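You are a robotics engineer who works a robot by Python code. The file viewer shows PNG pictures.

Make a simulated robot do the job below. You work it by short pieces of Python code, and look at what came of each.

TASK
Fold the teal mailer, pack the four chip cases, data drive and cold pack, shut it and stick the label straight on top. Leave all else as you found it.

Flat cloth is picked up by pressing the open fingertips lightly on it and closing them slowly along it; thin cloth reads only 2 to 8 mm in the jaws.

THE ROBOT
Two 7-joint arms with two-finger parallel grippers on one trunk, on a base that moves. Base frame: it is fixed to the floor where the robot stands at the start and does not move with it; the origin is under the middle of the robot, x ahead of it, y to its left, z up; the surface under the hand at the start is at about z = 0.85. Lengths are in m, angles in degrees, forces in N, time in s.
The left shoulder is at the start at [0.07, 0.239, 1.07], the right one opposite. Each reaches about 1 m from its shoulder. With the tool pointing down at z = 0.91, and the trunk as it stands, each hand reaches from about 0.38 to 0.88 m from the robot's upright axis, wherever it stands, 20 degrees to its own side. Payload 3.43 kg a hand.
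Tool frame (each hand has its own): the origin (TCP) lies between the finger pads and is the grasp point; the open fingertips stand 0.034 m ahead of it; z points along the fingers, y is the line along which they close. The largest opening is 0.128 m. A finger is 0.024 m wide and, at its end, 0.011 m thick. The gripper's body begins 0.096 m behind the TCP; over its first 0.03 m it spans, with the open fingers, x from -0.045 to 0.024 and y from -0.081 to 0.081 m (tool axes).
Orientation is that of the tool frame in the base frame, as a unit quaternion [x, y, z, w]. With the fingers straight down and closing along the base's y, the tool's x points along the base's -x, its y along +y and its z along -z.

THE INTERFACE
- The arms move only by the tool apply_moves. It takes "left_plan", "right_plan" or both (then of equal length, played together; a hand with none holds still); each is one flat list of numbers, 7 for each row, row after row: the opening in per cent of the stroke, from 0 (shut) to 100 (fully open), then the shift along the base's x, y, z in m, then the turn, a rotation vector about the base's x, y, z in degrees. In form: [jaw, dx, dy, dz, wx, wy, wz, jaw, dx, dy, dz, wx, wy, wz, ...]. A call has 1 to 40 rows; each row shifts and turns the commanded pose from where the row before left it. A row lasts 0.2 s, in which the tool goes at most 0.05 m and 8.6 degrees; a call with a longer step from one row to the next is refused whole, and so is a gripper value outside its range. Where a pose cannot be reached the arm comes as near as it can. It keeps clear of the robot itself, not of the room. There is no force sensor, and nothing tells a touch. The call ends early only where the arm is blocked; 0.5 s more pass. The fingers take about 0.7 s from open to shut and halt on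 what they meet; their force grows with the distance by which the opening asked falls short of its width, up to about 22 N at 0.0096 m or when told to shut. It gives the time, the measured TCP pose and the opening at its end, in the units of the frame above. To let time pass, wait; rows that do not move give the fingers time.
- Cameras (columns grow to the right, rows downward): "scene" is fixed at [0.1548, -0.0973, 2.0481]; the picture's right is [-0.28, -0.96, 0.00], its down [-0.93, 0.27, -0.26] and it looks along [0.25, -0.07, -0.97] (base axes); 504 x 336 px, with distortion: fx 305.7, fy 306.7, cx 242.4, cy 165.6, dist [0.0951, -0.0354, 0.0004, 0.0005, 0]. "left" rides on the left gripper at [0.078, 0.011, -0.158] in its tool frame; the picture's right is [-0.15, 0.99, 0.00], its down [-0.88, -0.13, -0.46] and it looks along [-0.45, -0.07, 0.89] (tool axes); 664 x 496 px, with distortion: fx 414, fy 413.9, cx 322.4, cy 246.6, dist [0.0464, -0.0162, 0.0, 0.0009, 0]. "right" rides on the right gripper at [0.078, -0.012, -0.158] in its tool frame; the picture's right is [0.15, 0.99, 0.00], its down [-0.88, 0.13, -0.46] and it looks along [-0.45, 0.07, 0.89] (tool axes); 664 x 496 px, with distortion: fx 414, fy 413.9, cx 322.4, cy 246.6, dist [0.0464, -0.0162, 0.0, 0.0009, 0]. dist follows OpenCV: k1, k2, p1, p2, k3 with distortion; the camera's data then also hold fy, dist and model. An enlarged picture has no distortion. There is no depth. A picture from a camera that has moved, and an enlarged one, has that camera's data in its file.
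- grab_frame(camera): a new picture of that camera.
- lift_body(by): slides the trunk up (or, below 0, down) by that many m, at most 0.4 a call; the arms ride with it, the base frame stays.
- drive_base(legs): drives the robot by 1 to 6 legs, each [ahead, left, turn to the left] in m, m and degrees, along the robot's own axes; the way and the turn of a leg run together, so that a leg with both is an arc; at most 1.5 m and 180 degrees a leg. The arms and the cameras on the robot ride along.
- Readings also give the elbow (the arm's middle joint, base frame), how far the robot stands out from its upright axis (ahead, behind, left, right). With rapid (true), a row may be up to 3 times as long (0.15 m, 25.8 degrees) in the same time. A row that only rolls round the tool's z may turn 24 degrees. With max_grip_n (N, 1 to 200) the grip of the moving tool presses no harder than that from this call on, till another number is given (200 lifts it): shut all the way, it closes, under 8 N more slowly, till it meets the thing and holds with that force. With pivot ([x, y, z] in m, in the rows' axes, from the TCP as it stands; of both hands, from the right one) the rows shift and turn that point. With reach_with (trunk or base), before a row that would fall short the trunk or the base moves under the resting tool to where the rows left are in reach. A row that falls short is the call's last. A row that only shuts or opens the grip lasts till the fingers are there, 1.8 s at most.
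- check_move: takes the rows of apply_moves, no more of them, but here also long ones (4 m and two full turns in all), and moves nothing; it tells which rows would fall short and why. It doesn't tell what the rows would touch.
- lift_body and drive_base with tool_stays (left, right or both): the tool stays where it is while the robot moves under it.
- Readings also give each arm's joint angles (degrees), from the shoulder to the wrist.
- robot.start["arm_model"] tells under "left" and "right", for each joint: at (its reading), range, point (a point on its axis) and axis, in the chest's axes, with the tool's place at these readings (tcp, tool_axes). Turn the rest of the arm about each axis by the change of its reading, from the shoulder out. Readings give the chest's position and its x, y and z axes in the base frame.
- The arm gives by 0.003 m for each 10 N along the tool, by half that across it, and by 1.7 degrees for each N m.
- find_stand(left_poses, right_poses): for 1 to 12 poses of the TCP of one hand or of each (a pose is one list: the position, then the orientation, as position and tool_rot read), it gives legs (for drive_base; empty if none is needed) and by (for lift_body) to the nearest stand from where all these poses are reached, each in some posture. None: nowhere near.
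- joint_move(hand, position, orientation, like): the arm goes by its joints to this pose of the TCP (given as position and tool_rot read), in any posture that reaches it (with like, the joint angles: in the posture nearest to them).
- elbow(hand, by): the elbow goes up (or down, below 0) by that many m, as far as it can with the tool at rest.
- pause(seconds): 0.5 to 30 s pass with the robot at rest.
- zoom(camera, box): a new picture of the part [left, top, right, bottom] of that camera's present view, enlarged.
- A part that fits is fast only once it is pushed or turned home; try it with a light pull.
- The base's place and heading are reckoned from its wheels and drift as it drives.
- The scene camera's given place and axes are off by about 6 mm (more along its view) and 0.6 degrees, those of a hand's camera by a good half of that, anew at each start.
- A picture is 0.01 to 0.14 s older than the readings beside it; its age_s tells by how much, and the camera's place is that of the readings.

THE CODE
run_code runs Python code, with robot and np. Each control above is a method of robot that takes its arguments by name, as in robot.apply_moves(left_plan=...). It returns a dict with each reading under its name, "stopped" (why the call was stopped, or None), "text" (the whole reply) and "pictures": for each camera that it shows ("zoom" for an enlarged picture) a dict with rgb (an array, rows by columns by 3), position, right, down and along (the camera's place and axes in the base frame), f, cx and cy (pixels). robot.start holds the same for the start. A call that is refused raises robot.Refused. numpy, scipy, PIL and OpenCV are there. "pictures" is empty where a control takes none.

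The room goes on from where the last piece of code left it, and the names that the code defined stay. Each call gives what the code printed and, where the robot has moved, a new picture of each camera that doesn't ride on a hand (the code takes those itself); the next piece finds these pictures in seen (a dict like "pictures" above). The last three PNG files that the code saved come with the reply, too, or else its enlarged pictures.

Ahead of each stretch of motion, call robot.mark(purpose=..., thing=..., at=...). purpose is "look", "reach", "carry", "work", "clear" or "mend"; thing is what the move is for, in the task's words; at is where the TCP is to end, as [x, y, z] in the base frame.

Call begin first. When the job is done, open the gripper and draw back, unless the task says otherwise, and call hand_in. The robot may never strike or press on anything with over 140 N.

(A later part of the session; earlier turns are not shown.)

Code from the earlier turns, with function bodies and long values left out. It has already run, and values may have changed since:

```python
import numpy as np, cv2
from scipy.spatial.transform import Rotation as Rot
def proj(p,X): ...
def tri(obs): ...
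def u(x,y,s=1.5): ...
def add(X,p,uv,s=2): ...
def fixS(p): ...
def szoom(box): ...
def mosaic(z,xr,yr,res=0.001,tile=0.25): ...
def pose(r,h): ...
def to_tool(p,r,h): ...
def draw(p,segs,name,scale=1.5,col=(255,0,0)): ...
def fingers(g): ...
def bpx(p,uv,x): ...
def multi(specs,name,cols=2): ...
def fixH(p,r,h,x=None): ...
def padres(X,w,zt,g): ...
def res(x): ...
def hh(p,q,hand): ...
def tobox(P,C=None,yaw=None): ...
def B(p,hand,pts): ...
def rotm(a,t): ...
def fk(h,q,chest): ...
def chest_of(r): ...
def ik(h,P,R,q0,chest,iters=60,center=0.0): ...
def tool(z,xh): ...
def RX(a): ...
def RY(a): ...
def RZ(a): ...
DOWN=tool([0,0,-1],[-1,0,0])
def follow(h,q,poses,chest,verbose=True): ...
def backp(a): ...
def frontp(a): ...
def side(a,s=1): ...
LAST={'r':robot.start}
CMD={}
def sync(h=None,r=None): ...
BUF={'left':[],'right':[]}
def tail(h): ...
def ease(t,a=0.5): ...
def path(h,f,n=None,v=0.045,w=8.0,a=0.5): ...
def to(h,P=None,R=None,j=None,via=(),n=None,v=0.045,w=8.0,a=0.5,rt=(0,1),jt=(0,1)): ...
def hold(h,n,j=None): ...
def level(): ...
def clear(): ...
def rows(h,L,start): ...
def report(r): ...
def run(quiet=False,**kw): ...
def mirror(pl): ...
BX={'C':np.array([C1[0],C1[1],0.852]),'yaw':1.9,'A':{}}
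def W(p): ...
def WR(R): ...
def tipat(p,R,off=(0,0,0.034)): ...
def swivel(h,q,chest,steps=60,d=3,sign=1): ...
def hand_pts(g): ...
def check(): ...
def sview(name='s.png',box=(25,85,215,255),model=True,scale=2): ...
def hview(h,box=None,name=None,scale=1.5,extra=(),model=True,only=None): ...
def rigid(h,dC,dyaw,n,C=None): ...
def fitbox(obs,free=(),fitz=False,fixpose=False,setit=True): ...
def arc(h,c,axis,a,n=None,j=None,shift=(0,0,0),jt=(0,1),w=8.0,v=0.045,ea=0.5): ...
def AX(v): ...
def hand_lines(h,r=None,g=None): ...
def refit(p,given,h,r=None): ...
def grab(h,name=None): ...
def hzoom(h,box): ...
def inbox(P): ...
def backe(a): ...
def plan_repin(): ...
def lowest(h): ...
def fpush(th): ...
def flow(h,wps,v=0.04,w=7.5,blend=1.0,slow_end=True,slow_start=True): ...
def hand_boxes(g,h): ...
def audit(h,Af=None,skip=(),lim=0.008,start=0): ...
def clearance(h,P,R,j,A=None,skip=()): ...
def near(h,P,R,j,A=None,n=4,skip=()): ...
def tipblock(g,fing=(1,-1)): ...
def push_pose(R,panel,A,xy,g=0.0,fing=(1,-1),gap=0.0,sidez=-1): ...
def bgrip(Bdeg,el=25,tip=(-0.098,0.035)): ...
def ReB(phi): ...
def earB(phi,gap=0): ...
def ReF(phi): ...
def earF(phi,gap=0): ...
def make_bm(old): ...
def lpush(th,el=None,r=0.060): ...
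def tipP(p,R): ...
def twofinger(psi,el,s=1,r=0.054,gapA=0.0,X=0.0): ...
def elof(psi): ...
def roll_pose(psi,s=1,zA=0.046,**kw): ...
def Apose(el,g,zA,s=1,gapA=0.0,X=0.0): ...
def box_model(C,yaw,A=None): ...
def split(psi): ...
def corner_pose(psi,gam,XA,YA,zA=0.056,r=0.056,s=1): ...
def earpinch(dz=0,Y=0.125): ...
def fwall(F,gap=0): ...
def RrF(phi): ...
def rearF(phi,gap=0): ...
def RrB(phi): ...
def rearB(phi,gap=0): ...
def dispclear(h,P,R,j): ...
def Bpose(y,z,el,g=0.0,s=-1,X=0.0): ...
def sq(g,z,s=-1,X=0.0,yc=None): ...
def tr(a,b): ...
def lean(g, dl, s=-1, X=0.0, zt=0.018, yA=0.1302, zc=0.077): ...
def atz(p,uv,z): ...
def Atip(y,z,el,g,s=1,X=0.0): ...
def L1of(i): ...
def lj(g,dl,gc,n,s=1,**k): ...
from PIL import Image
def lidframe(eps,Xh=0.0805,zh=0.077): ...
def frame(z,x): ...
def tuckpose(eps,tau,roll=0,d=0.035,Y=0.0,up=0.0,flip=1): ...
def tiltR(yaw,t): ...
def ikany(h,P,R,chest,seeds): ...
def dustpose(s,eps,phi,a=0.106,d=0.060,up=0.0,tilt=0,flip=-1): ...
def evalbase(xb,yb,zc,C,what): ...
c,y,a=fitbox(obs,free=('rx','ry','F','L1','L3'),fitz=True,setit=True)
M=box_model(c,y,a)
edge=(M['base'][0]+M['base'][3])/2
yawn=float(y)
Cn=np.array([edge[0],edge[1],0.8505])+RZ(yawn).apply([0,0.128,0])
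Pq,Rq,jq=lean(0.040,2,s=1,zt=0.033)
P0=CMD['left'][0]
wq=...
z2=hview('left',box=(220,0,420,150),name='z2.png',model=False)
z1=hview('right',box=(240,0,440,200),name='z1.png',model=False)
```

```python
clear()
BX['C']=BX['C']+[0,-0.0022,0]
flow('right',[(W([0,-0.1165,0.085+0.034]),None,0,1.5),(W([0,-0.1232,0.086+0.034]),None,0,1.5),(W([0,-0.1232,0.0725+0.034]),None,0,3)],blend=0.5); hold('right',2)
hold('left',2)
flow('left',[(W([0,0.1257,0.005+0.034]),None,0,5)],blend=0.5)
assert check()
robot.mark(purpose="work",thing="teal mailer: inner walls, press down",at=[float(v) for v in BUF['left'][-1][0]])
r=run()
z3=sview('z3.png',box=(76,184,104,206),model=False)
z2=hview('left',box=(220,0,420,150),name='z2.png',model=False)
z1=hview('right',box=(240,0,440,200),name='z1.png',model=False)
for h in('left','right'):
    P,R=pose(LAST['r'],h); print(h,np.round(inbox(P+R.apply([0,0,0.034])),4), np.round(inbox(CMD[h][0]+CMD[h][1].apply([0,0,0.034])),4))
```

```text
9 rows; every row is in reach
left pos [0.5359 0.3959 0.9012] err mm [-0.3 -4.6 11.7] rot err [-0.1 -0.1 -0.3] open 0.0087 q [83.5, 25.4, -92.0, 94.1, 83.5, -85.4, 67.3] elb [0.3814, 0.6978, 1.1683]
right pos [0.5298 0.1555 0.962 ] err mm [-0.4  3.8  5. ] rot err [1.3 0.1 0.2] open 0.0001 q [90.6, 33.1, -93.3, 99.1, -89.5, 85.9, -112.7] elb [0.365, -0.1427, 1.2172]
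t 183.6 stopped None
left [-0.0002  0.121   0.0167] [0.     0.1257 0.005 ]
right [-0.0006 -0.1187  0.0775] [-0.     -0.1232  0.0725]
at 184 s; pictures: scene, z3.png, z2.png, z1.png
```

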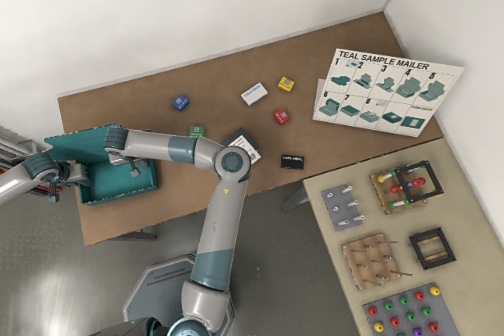

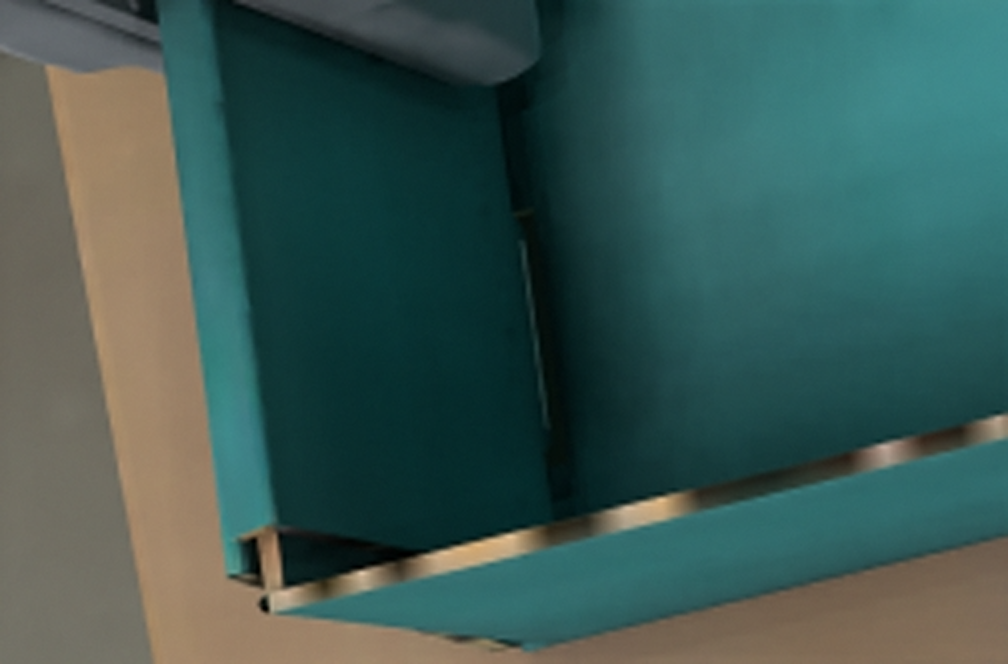

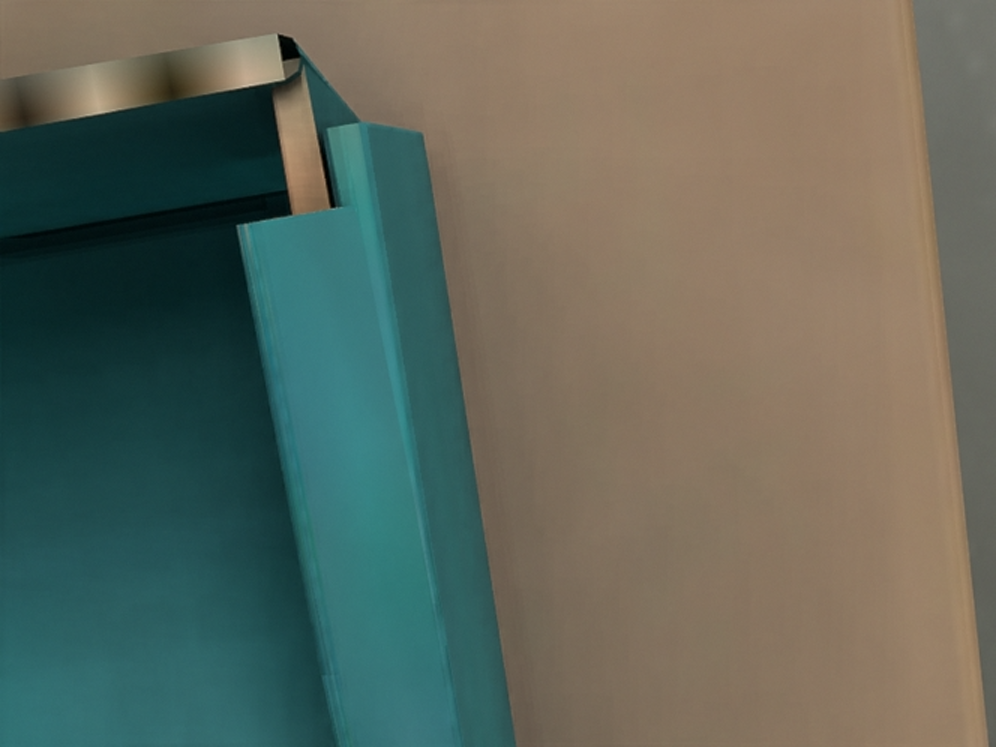

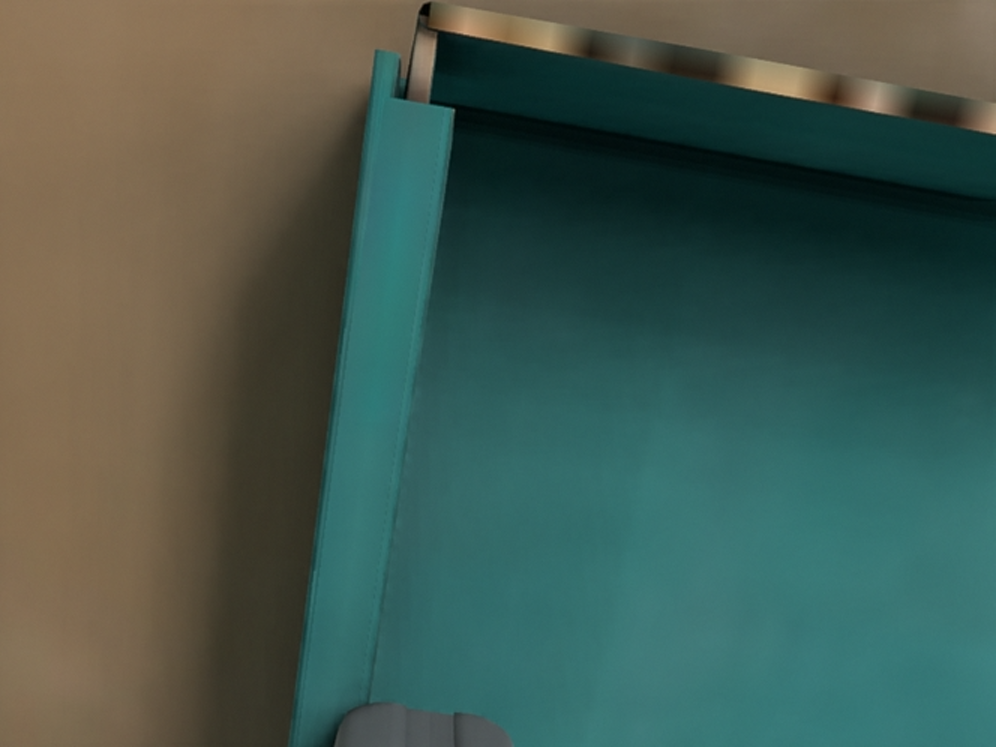

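```python
clear()
BX['C']=BX['C']+[0,-0.0032,0]
flow('right',[(W([0,-0.117,0.080+0.034]),None,0,1.5),(W([0,-0.116,0.105+0.034]),None,0,2)],blend=0.5)
flow('left',[(W([0,0.1257,0.0135+0.034]),None,0,2.5)],blend=0.5)
assert check()
robot.mark(purpose="work",thing="teal mailer: left inner wall, press down",at=[float(v) for v in BUF['left'][-1][0]])
r=run()
def ldown(g,dl,dz,n): P,R,_=lean(g,dl,s=1,zt=0.016); return (P+[0,0,dz],R,0,n)
flow('left',[ldown(0.0125,5,-0.003,2),ldown(0.0175,10,-0.004,2),ldown(0.0175,10,-0.013,4)],blend=0.5); hold('left',1)
assert check()
r=run(max_grip_n=14)
z3=sview('z3.png',box=(77,184,105,206),model=False)
z2=hview('left',box=(220,0,420,150),name='z2.png',model=False)
z1=hview('right',name='z1.png',model=False)
for h in('left','right'):
    P,R=pose(LAST['r'],h); print(h,np.round(inbox(P+R.apply([0,0,0.034])),4), np.round(inbox(CMD[h][0]+CMD[h][1].apply([0,0,0.034])),4))
```

```text
4 rows; every row is in reach
left pos [0.5387 0.3973 0.9014] err mm [ 2.5 -0.   3.4] rot err [-0.1 -0.5 -0.1] open 0.0089 q [83.5, 25.6, -91.9, 94.5, 83.2, -85.5, 67.7] elb [0.38, 0.6997, 1.1674]
right pos [0.5319 0.1567 0.9896] err mm [1.5 1.  0.1] rot err [0.3 0.2 0. ] open 0.0001 q [93.1, 32.6, -92.1, 98.9, -87.4, 88.9, -112.4] elb [0.3616, -0.1383, 1.2331]
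t 185.0 stopped None
10 rows; every row is in reach
left pos [0.5379 0.398  0.8967] err mm [ 1.7  0.1 10.3] rot err [-1.5 -0.7 -0.2] open 0.017 q [86.0, 21.2, -96.2, 92.3, 82.3, -90.2, 70.3] elb [0.3939, 0.6665, 1.1822]
right pos [0.5315 0.157  0.9898] err mm [1.1 1.3 0.3] rot err [0.3 0.2 0. ] open 0.0001 q [93.9, 32.5, -93.0, 98.6, -86.7, 88.4, -112.6] elb [0.3591, -0.1387, 1.2353]
t 187.6 stopped None
left [0.0021 0.1314 0.0126] [0.     0.1322 0.0024]
right [ 0.001  -0.1145  0.1053] [ 0.    -0.116  0.105]
at 188 s; pictures: scene, z3.png, z2.png, z1.png
```

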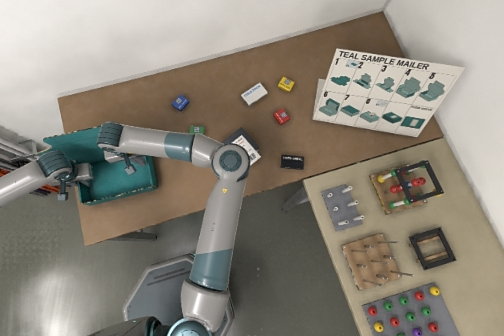

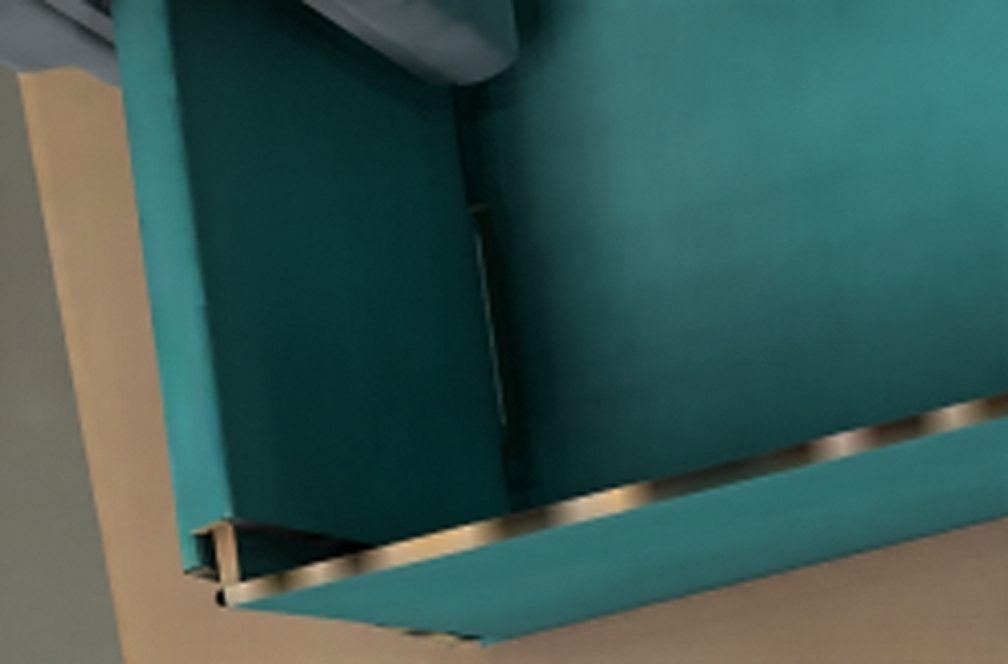

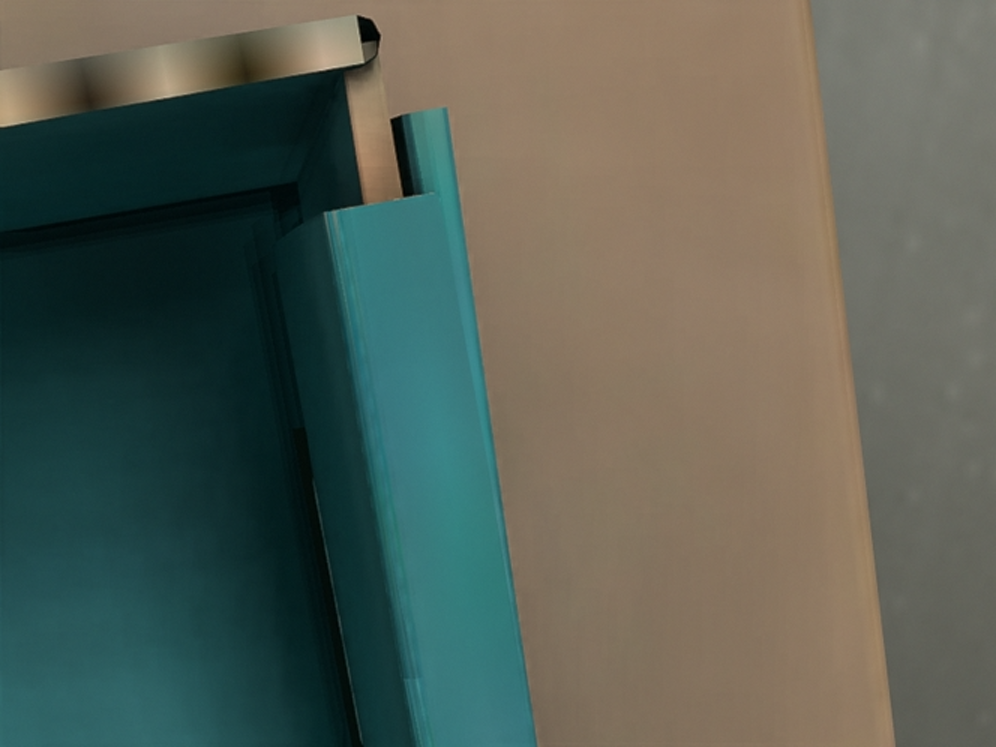

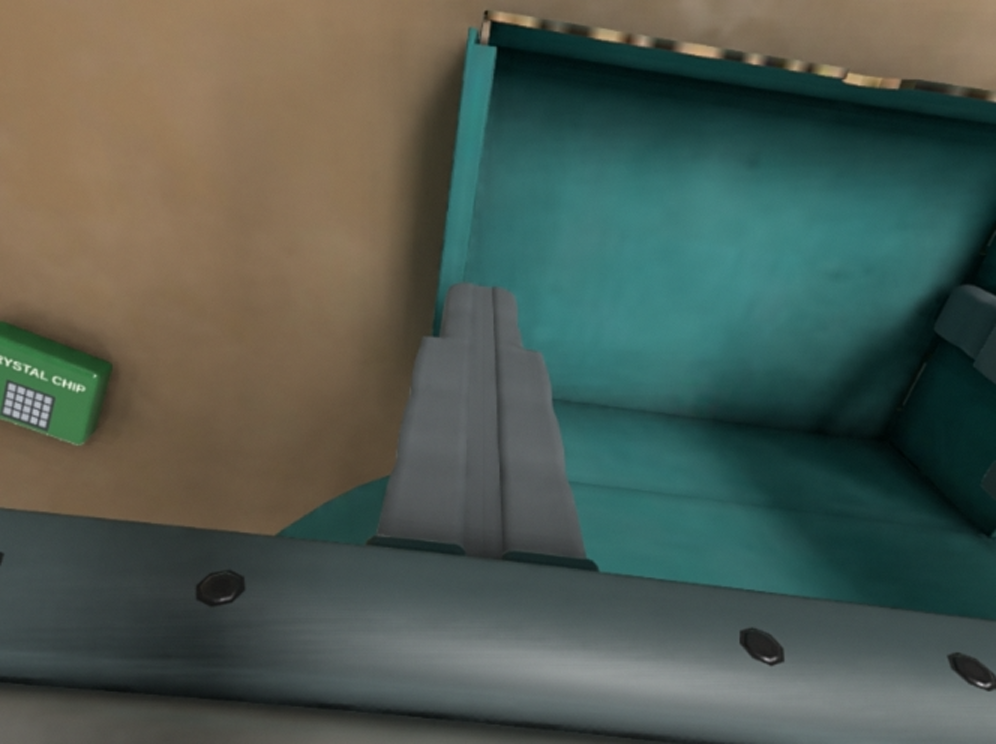

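```python
z1=hview('right',box=(570,220,650,310),name='z1.png',model=False)
z2=hview('left',box=(255,75,335,165),name='z2.png',model=False)
for nm,p in(('z1.png',z1),('z2.png',z2)):
    im=(255*np.clip(p['rgb']/255.*1.6,0,1)**0.6).astype(np.uint8); Image.fromarray(im).resize((996,747),Image.BICUBIC).save(nm)
```

```text
at 188 s; pictures: z1.png, z2.png
```

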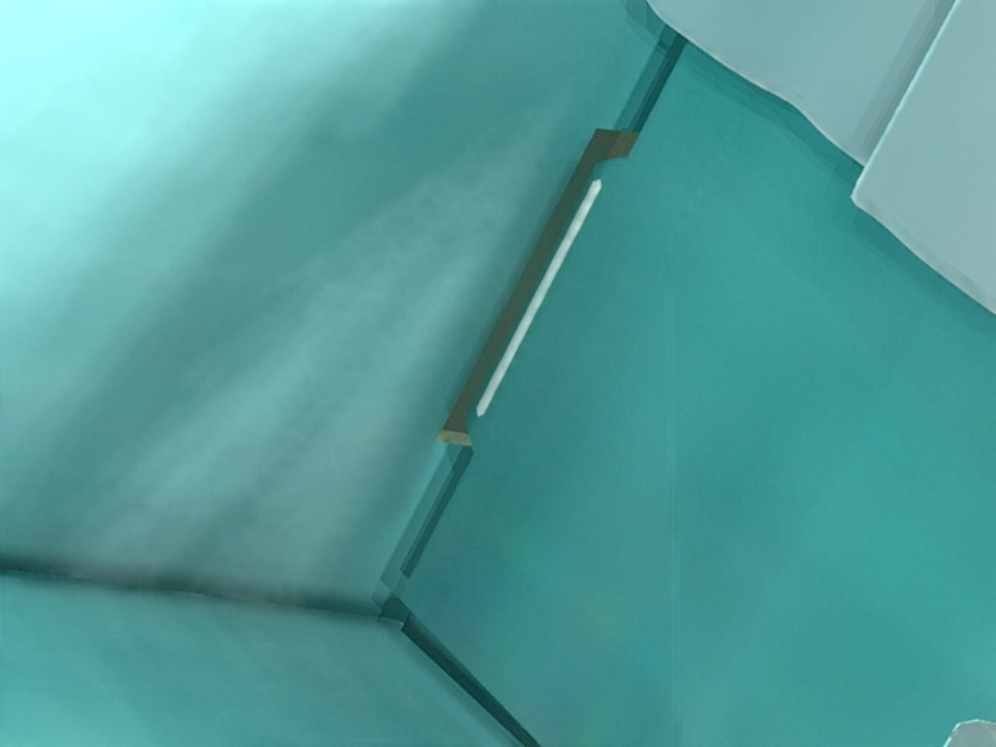

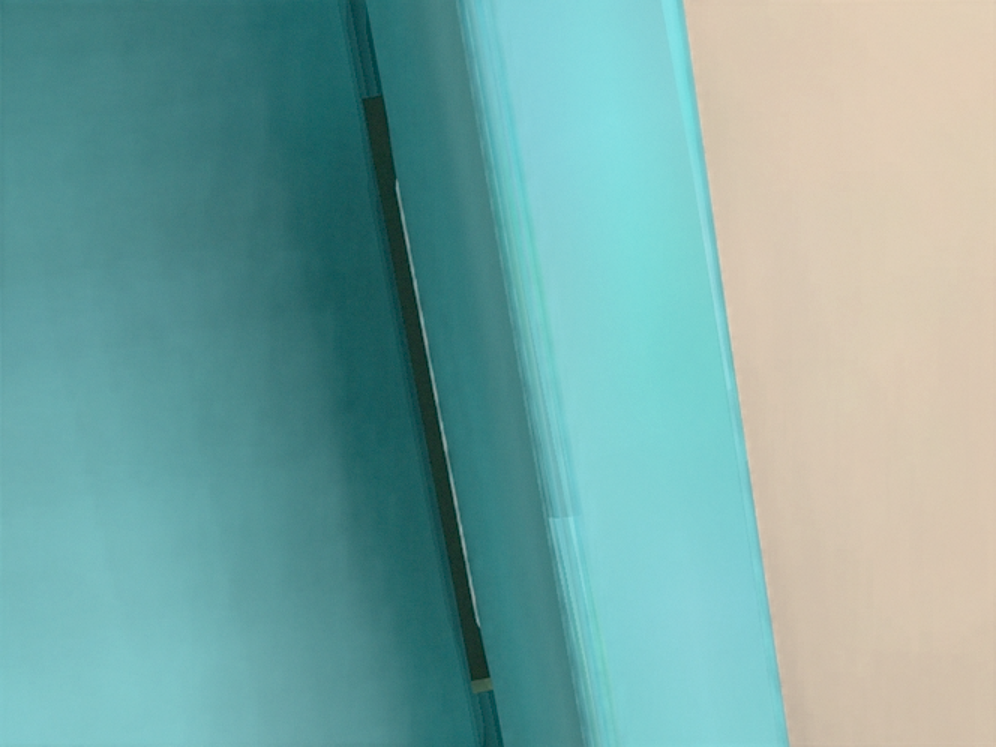

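```python
def handpts(h,P,R,g,n=6):
    pts=[]
    for name,lo,hi in hand_boxes(g,h):
        G=np.stack(np.meshgrid(*[np.linspace(a,b,n) for a,b in zip(lo,hi)]),-1).reshape(-1,3); pts.append(P+R.apply(G))
    return np.concatenate(pts)
def handgap(PLw,RLw,gL,PRw,RRw,gR):
    Q=RLw.inv().apply(handpts('right',PRw,RRw,gR,8)-PLw); best=(1,None)
    for name,lo,hi in hand_boxes(gL,'left'):
        d=np.linalg.norm(np.maximum(np.maximum(np.array(lo)-Q,Q-np.array(hi)),0),axis=1).min()
        if d<best[0]: best=(round(float(d),3),name)
    return best
def barpose(X,Y,z,el,az,roll=0):
    R=WR(RZ(az-90)*side(el,-1))*Rot.from_rotvec([0,0,np.radians(roll)])
    c=np.array([0,-0.003,0.034-0.0075])      # centre of the rounding of the lower finger's tip
    return W([X,Y,z+0.0075])-R.apply(c),R
PLq,RLq,_=lean(0.011,4,s=1,zt=0.014)
for el,az,X in [(35,55,-0.05),(30,55,-0.05),(35,50,-0.045),(40,50,-0.05),(30,60,-0.05),(45,45,-0.05),(25,55,-0.045)]:
    P,R=barpose(X,0.121,0.080,el,az,0); print(el,az,X,handgap(PLq,RLq,0.011,P,R,0),near('right',P,R,0,dict(L2=90,L3=90),3,skip=('L1','L2','L3','FL')))
for roll in(8,-8):
    P,R=barpose(-0.05,0.121,0.080,33,55,roll); print(roll,[np.round(inbox(P+R.apply([x,-0.003,0.0265])),4) for x in(-0.012,0.012)])
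clear()
P,R=barpose(-0.05,0.121,0.095,33,55,8)
to('right',P,R,0,via=[W([-0.06,-0.05,0.16])]); to('left',PLq,RLq,0,n=4); print(check()); clear()
```

```text
35 55 -0.05 (0.006, 'wrist') [(18.9, ('F', 'body')), (20.7, ('F', 'finger-1')), (29.8, ('F', 'finger+1'))]
30 55 -0.05 (0.018, 'wrist') [(9.3, ('F', 'body')), (17.1, ('F', 'finger-1')), (29.0, ('F', 'finger+1'))]
35 50 -0.045 (0.006, 'wrist') [(21.5, ('F', 'finger-1')), (23.1, ('F', 'body')), (33.6, ('F', 'finger+1'))]
40 50 -0.05 (0.0, 'cam') [(22.3, ('F', 'finger-1')), (30.6, ('F', 'finger+1')), (35.7, ('F', 'body'))]
30 60 -0.05 (0.015, 'wrist') [(4.1, ('F', 'body')), (17.8, ('F', 'finger-1')), (29.1, ('F', 'finger+1'))]
45 45 -0.05 (0.0, 'cam') [(23.0, ('F', 'finger-1')), (31.6, ('F', 'finger+1')), (48.1, ('BL', 'finger+1'))]
25 55 -0.045 (0.017, 'finger+1') [(0.2, ('F', 'body')), (15.6, ('F', 'finger-1')), (30.9, ('F', 'finger+1'))]
8 [array([-0.0408,  0.1134,  0.0861]), array([-0.0592,  0.1286,  0.0889])]
-8 [array([-0.0397,  0.1149,  0.0889]), array([-0.0603,  0.1271,  0.0861])]
11 rows; every row is in reach
True
at 188 s; pictures: scene
```

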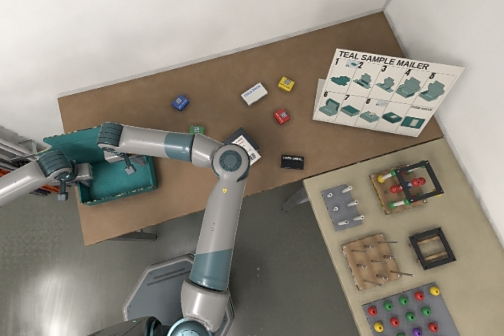

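```python
PLq,RLq,_=lean(0.0105,3,s=1,zt=0.0125)
res=[]
for el in(26,28,30,32):
  for az in(40,45,50,55):
    for X in(-0.05,-0.058):
        P,R=barpose(X,0.121,0.080,el,az,8); g=handgap(PLq,RLq,0.0105,P,R,0); nn=near('right',P,R,0,dict(L2=90,L3=90),1,skip=('L1','L2','L3','FL'))[0]
        res.append((min(g[0]*1000,nn[0]*1.5),el,az,X,g,nn))
for x in sorted(res,reverse=True)[:6]: print(x)
_,el_,az_,X_,_,_=sorted(res,reverse=True)[0]
clear()
P,R=barpose(X_,0.121,0.093,el_,az_,8)
to('right',P,R,0,via=[W([-0.07,-0.06,0.16])],rt=(0,0.85)); to('left',PLq,RLq,0,n=4); level()
for i,((Pa,Ra,_),(Pb,Rb,_)) in enumerate(zip(BUF['left'],BUF['right'])): print(i,handgap(Pa,Ra,0.012,Pb,Rb,0),near('right',Pb,Rb,0,dict(L2=90,L3=90),1))
print(check())
```

```text
(23.700000000000003, 32, 50, -0.058, (0.024, 'cam'), (15.8, ('F', 'finger-1')))
(23.549999999999997, 30, 55, -0.058, (0.027, 'wrist'), (15.7, ('F', 'finger-1')))
(23.25, 30, 50, -0.058, (0.028, 'finger-1'), (15.5, ('F', 'finger-1')))
(23.1, 30, 45, -0.058, (0.026, 'cam'), (15.4, ('F', 'finger-1')))
(23.0, 30, 40, -0.058, (0.023, 'cam'), (15.5, ('F', 'finger-1')))
(22.950000000000003, 28, 55, -0.058, (0.028, 'finger+1'), (15.3, ('F', 'finger-1')))
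0 (0.072, 'wrist') [(26.4, ('R2', 'finger-1'))]
1 (0.083, 'body') [(30.4, ('R2', 'finger-1'))]
2 (0.086, 'body') [(37.4, ('R2', 'finger-1'))]
3 (0.089, 'body') [(47.9, ('R3', 'finger-1'))]
4 (0.088, 'wrist') [(51.7, ('F', 'finger-1'))]
5 (0.071, 'body') [(47.3, ('F', 'finger-1'))]
6 (0.053, 'body') [(43.8, ('F', 'finger-1'))]
7 (0.036, 'body') [(41.2, ('F', 'finger-1'))]
8 (0.023, 'body') [(38.6, ('F', 'finger-1'))]
9 (0.021, 'body') [(36.6, ('F', 'finger-1'))]
10 (0.024, 'body') [(35.1, ('F', 'finger-1'))]
11 (0.026, 'finger-1') [(30.0, ('L3', 'finger-1'))]
12 (0.027, 'finger-1') [(16.3, ('L2', 'finger-1'))]
13 (0.024, 'cam') [(10.1, ('L2', 'finger-1'))]
14 rows; every row is in reach
True
at 188 s; pictures: scene
```

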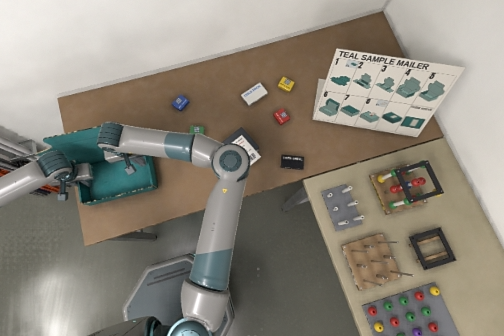

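```python
el_,az_,X_=30,50,-0.058
clear()
P,R=barpose(X_,0.121,0.093,el_,az_,8)
to('right',P,R,0,via=[W([-0.09,-0.06,0.15])],rt=(0,0.85)); to('left',PLq,RLq,0,n=4)
assert check()
robot.mark(purpose="reach",thing="teal mailer: top of the left inner wall",at=[float(v) for v in P])
r=run(max_grip_n=4)
z2=hview('left',box=(200,0,440,180),name='z2.png',extra=hand_lines('right'),only=('L2',))
z1=hview('right',name='z1.png',only=('L2',),extra=hand_lines('right'))
```

```text
14 rows; every row is in reach
left pos [0.5359 0.3986 0.8963] err mm [-0.4  0.4 -0.5] rot err [-0.4 -0.1  0. ] open 0.0105 q [84.6, 24.4, -93.8, 94.2, 83.3, -86.7, 68.9] elb [0.3877, 0.6907, 1.1705]
right pos [0.4631 0.3786 0.9687] err mm [-1.2  0.9  1.9] rot err [-0.   0.1  0.3] open 0.0001 q [59.7, 27.7, -77.9, 129.2, -158.1, 63.2, -29.5] elb [0.3303, -0.1074, 1.0212]
t 190.9 stopped None
at 191 s; pictures: scene, z2.png, z1.png
```

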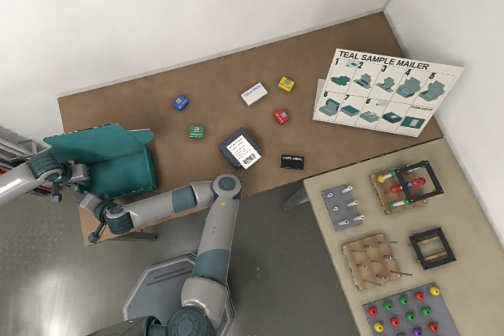

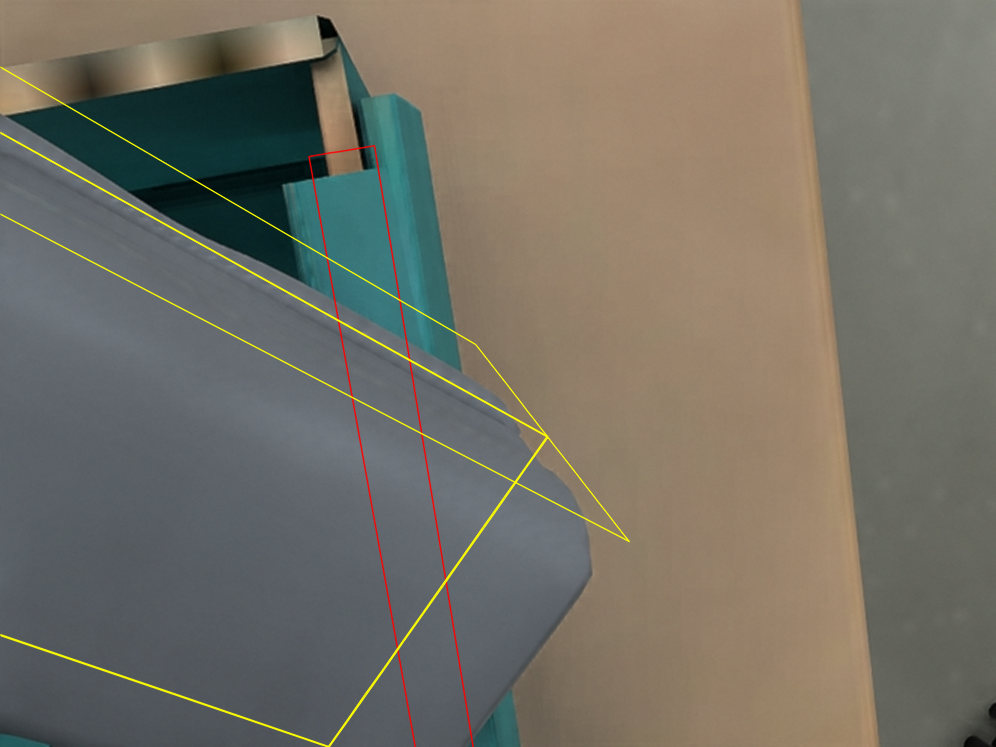

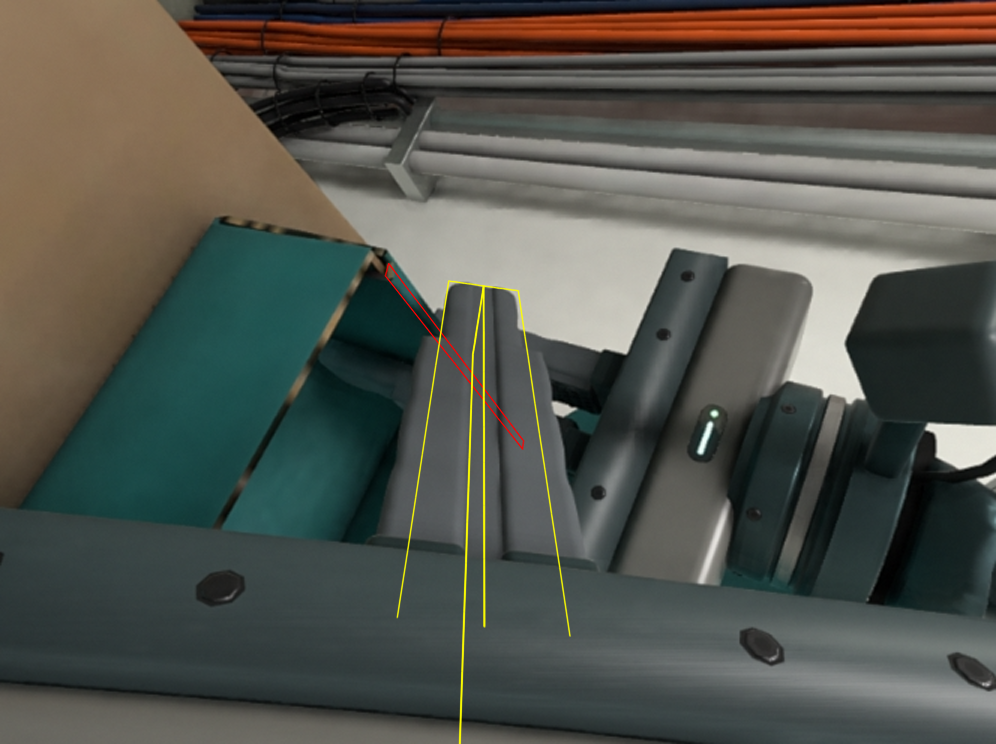

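```python
z0=sview('z0.png',box=(77,184,105,206),model=False)
clear()
P,R=barpose(X_,0.1205,0.0742,el_,az_,8)
to('right',P,R,0,n=5); hold('right',2)
assert check()
robot.mark(purpose="work",thing="teal mailer: left inner wall, press down",at=[float(v) for v in P])
r=run(max_grip_n=200)
z2=hview('left',box=(200,0,440,180),name='z2.png',model=False)
z1=hview('right',box=(200,140,340,300),name='z1.png',model=False)
z3=sview('z3.png',box=(70,150,115,206),model=False)
```

```text
7 rows; every row is in reach
left pos [0.5351 0.3991 0.8937] err mm [-1.2  0.9 -3.1] rot err [-0.6 -0.1  0. ] open 0.0113 q [84.3, 24.5, -93.8, 94.0, 83.2, -86.4, 68.6] elb [0.3848, 0.6894, 1.1704]
right pos [0.4637 0.3799 0.9555] err mm [-0.5  2.7  7.5] rot err [ 1.  -0.5  0.4] open 0.0001 q [57.3, 28.1, -78.2, 128.2, -161.0, 60.8, -29.9] elb [0.319, -0.1085, 1.0051]
t 192.5 stopped None
at 192 s; pictures: scene, z2.png, z1.png, z3.png
```

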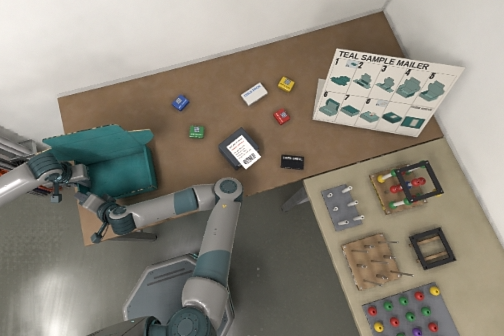

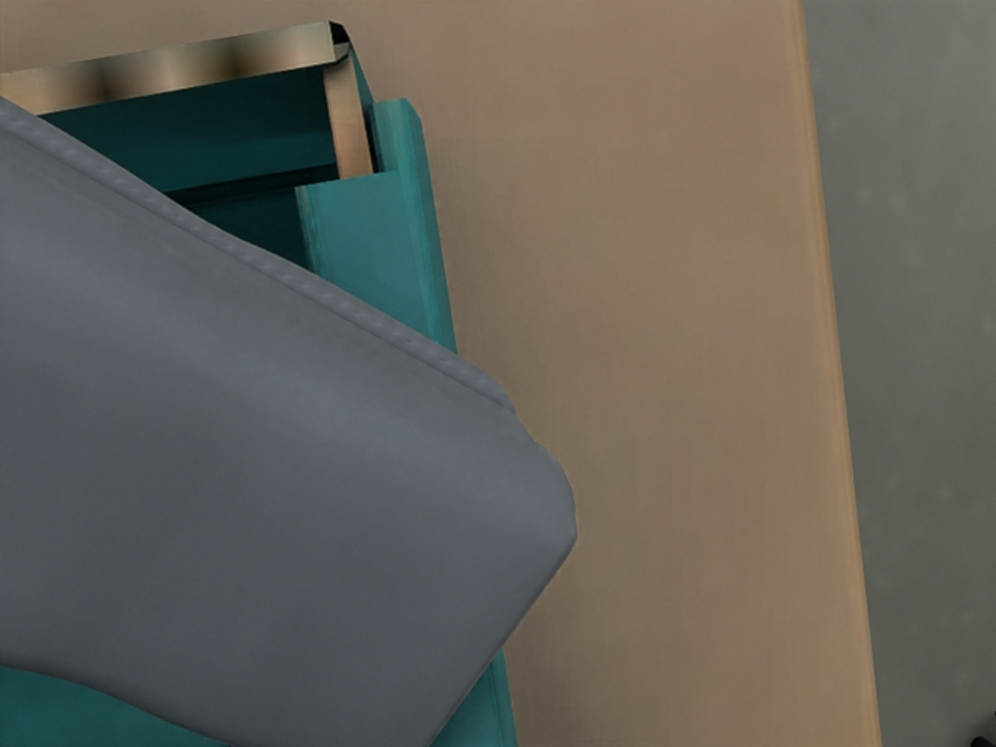

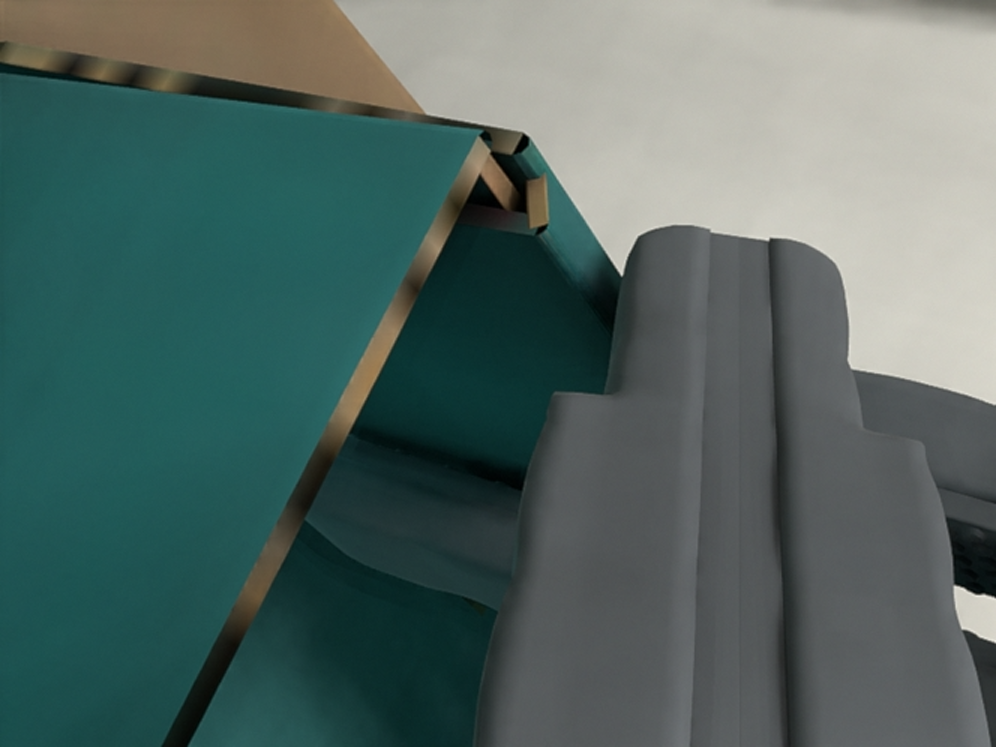

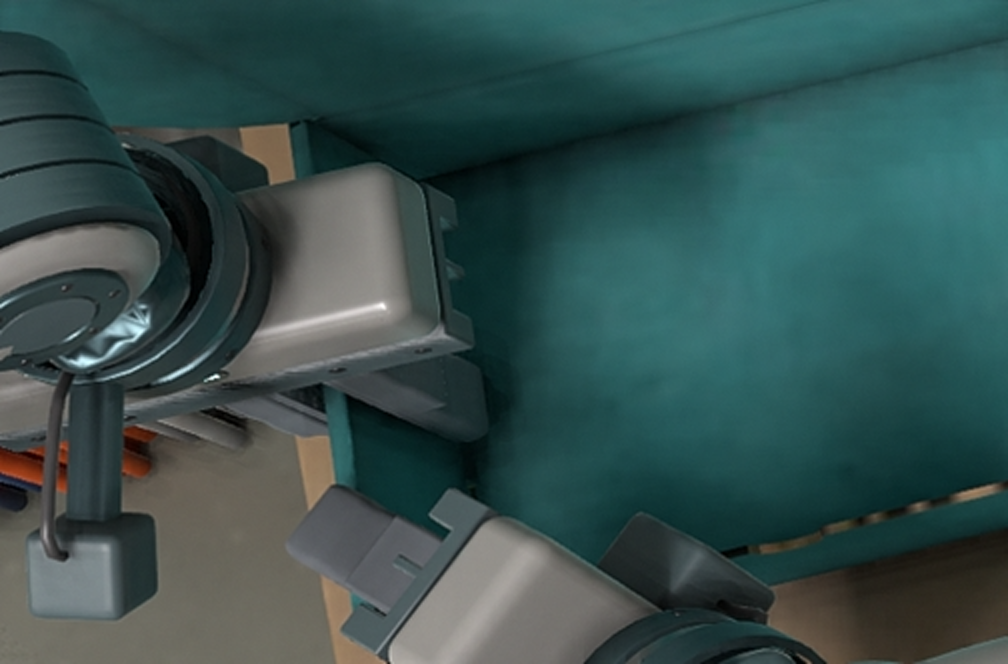

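```python
clear()
hold('left',1,j=0.04/0.00128)
robot.mark(purpose="clear",thing="teal mailer: left inner wall",at=[float(v) for v in CMD['left'][0]])
r=run(max_grip_n=200,quiet=True)
P,R=barpose(X_-0.01,0.085,0.115,el_+4,az_+3,6)
to('right',P,R,0,via=[barpose(X_,0.1205,0.10,el_,az_,8)[0]],n=4)
assert check()
robot.mark(purpose="clear",thing="teal mailer: left inner wall",at=[float(v) for v in P])
r=run()
z2=hview('left',box=(200,0,440,180),name='z2.png',model=False)
z1=hview('right',name='z1.png',model=False)
z3=sview('z3.png',box=(70,150,115,206),model=False)
```

```text
4 rows; every row is in reach
left pos [0.5364 0.398  0.8968] err mm [ 0.1 -0.2  0. ] rot err [-0.1 -0.1  0. ] open 0.0403 q [84.5, 24.4, -93.9, 94.1, 83.2, -86.7, 68.8] elb [0.3878, 0.6913, 1.173]
right pos [0.4569 0.3403 0.9908] err mm [ 2.  -1.9  0.5] rot err [ 0.1 -0.1  0. ] open 0.0001 q [65.5, 33.6, -78.1, 132.5, -147.3, 61.6, -34.1] elb [0.3304, -0.1468, 1.0659]
t 194.7 stopped None
at 195 s; pictures: scene, z2.png, z1.png, z3.png
```

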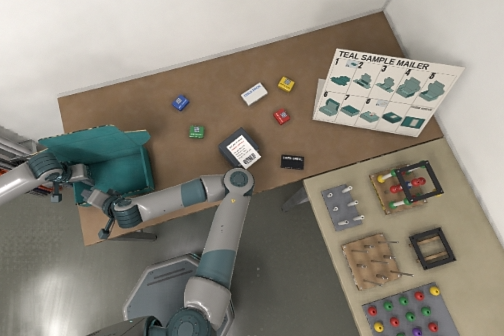

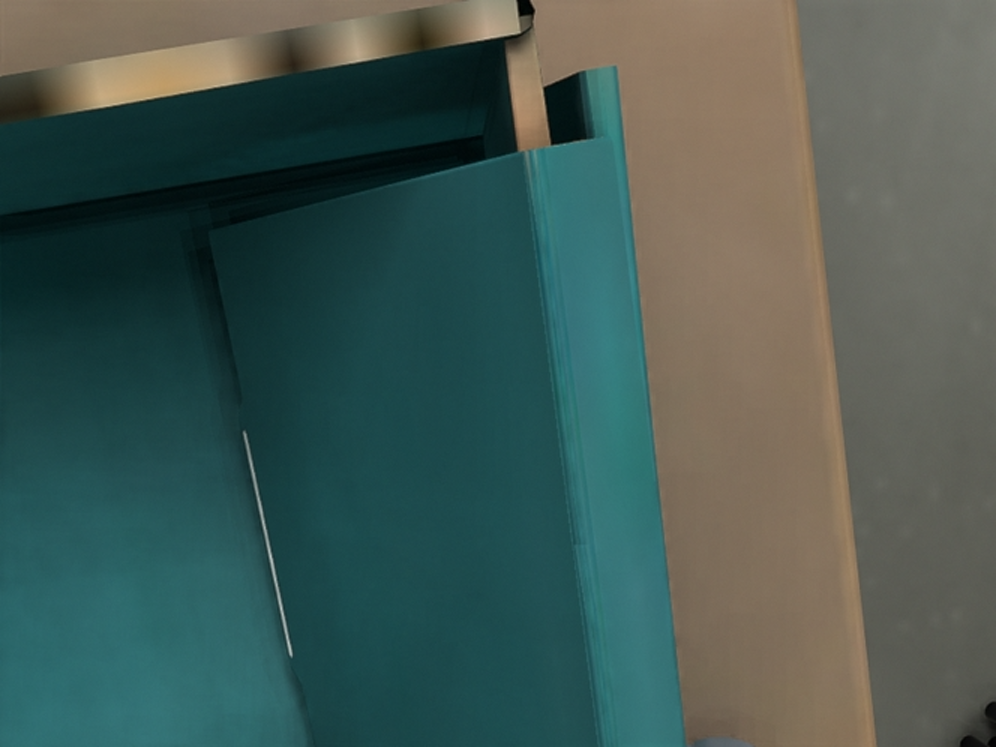

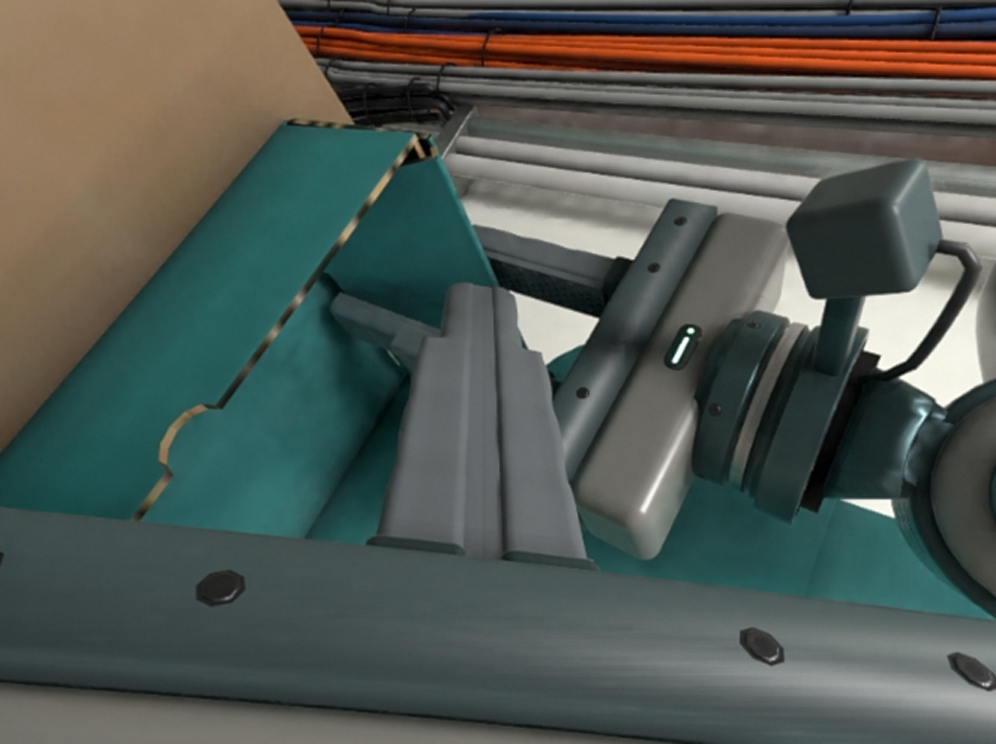

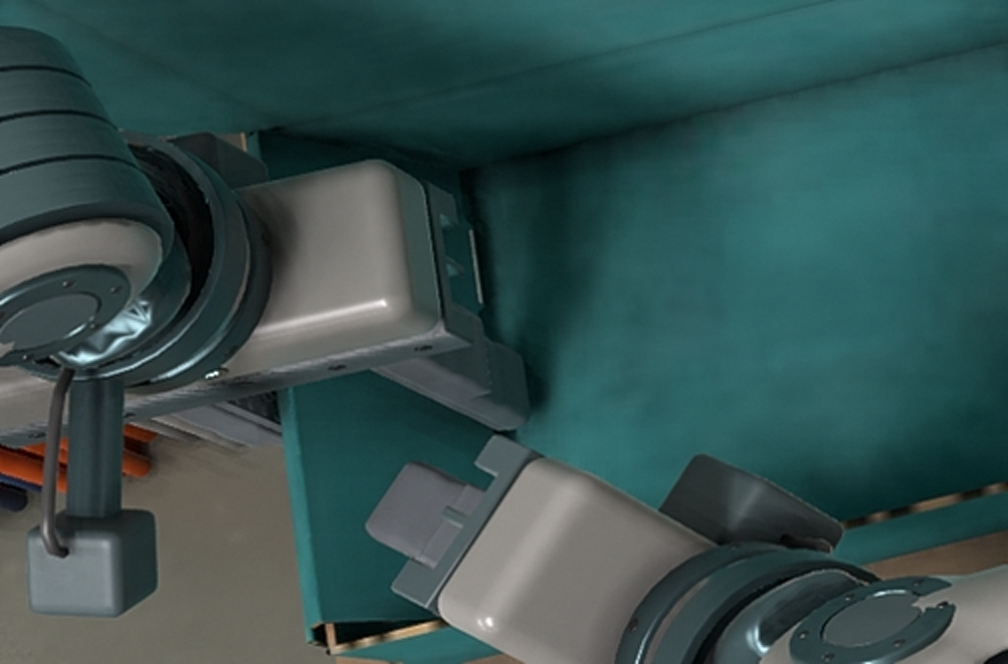

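```python
Pp,Rp=barpose(X_,0.1205,0.080,30,50,8); Pn,Rn=pose(LAST['r'],'right'); g=grab('right')
q=dict(g); D=Rp*Rn.inv(); q['position']=Pp+D.apply(g['position']-Pn)
for k in('right','down','along'): q[k]=D.apply(g[k])
p0=W([-0.078,0.127,0.078]); a_=proj(q,p0); print('px per mm -Y',proj(q,W([-0.078,0.126,0.078]))-a_,'+Z',proj(q,W([-0.078,0.127,0.079]))-a_)
for dl in(6,8,10):
    PLq,RLq,_=lean(0.008+0.066*np.sin(np.radians(dl)),dl,s=1,zt=0.0135)
    for el,az,X in[(28,50,-0.068),(26,50,-0.068),(28,45,-0.068),(28,55,-0.068),(26,42,-0.066)]:
        P,R=barpose(X,0.121,0.079,el,az,8); print(dl,el,az,X,handgap(PLq,RLq,0.017,P,R,0),near('right',P,R,0,dict(L2=90,L3=90),2,skip=('L1','L2','L3','FL')))
z4=sview('z4.png',box=(60,115,180,225))
```

```text
px per mm -Y [-0.9419  1.8723] +Z [1.8794 0.3704]
6 28 50 -0.068 (0.03, 'cam') [(8.0, ('F', 'finger-1')), (18.0, ('F', 'finger+1'))]
6 26 50 -0.068 (0.035, 'cam') [(7.9, ('F', 'finger-1')), (17.9, ('F', 'finger+1'))]
6 28 45 -0.068 (0.029, 'cam') [(8.2, ('F', 'finger-1')), (18.4, ('F', 'finger+1'))]
6 28 55 -0.068 (0.03, 'wrist') [(7.8, ('F', 'finger-1')), (17.6, ('F', 'finger+1'))]
6 26 42 -0.066 (0.033, 'cam') [(9.3, ('F', 'finger-1')), (19.5, ('F', 'finger+1'))]
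8 28 50 -0.068 (0.026, 'cam') [(8.0, ('F', 'finger-1')), (18.0, ('F', 'finger+1'))]
8 26 50 -0.068 (0.03, 'cam') [(7.9, ('F', 'finger-1')), (17.9, ('F', 'finger+1'))]
8 28 45 -0.068 (0.025, 'cam') [(8.2, ('F', 'finger-1')), (18.4, ('F', 'finger+1'))]
8 28 55 -0.068 (0.026, 'wrist') [(7.8, ('F', 'finger-1')), (17.6, ('F', 'finger+1'))]
8 26 42 -0.066 (0.029, 'cam') [(9.3, ('F', 'finger-1')), (19.5, ('F', 'finger+1'))]
10 28 50 -0.068 (0.021, 'cam') [(8.0, ('F', 'finger-1')), (18.0, ('F', 'finger+1'))]
10 26 50 -0.068 (0.026, 'cam') [(7.9, ('F', 'finger-1')), (17.9, ('F', 'finger+1'))]
10 28 45 -0.068 (0.021, 'cam') [(8.2, ('F', 'finger-1')), (18.4, ('F', 'finger+1'))]
10 28 55 -0.068 (0.021, 'wrist') [(7.8, ('F', 'finger-1')), (17.6, ('F', 'finger+1'))]
10 26 42 -0.066 (0.025, 'cam') [(9.3, ('F', 'finger-1')), (19.5, ('F', 'finger+1'))]
at 195 s; pictures: z4.png
```

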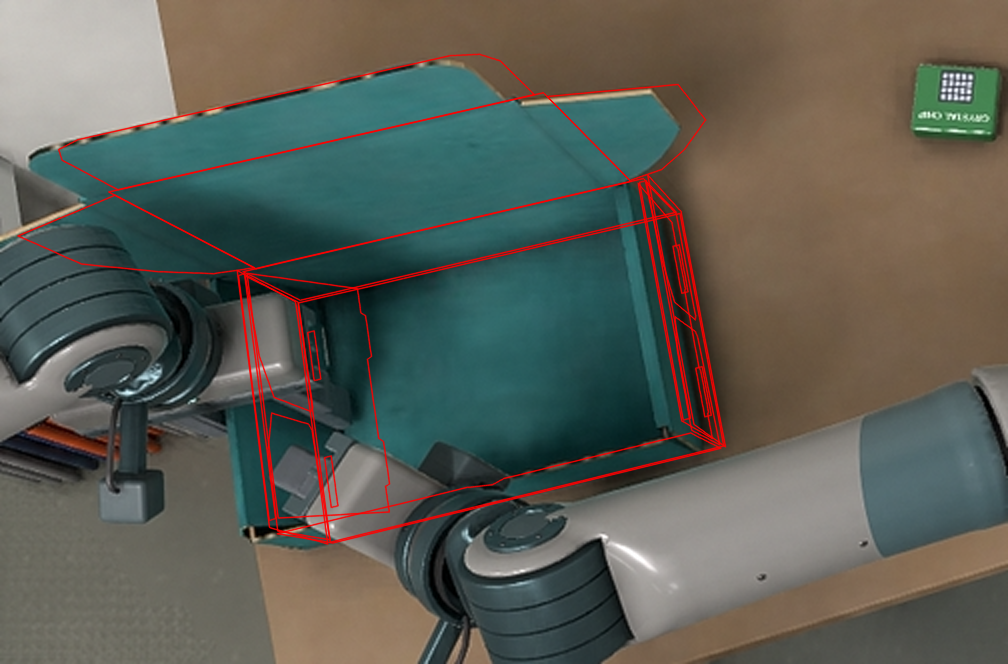

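```python
z1=hview('right',box=(250,70,330,130),name='z1.png',model=False)
z2=hview('left',box=(290,0,380,68),name='z2.png',model=False)
z3=sview('z3.png',box=(72,196,92,209),model=False)
```

```text
at 195 s; pictures: z1.png, z2.png, z3.png
```

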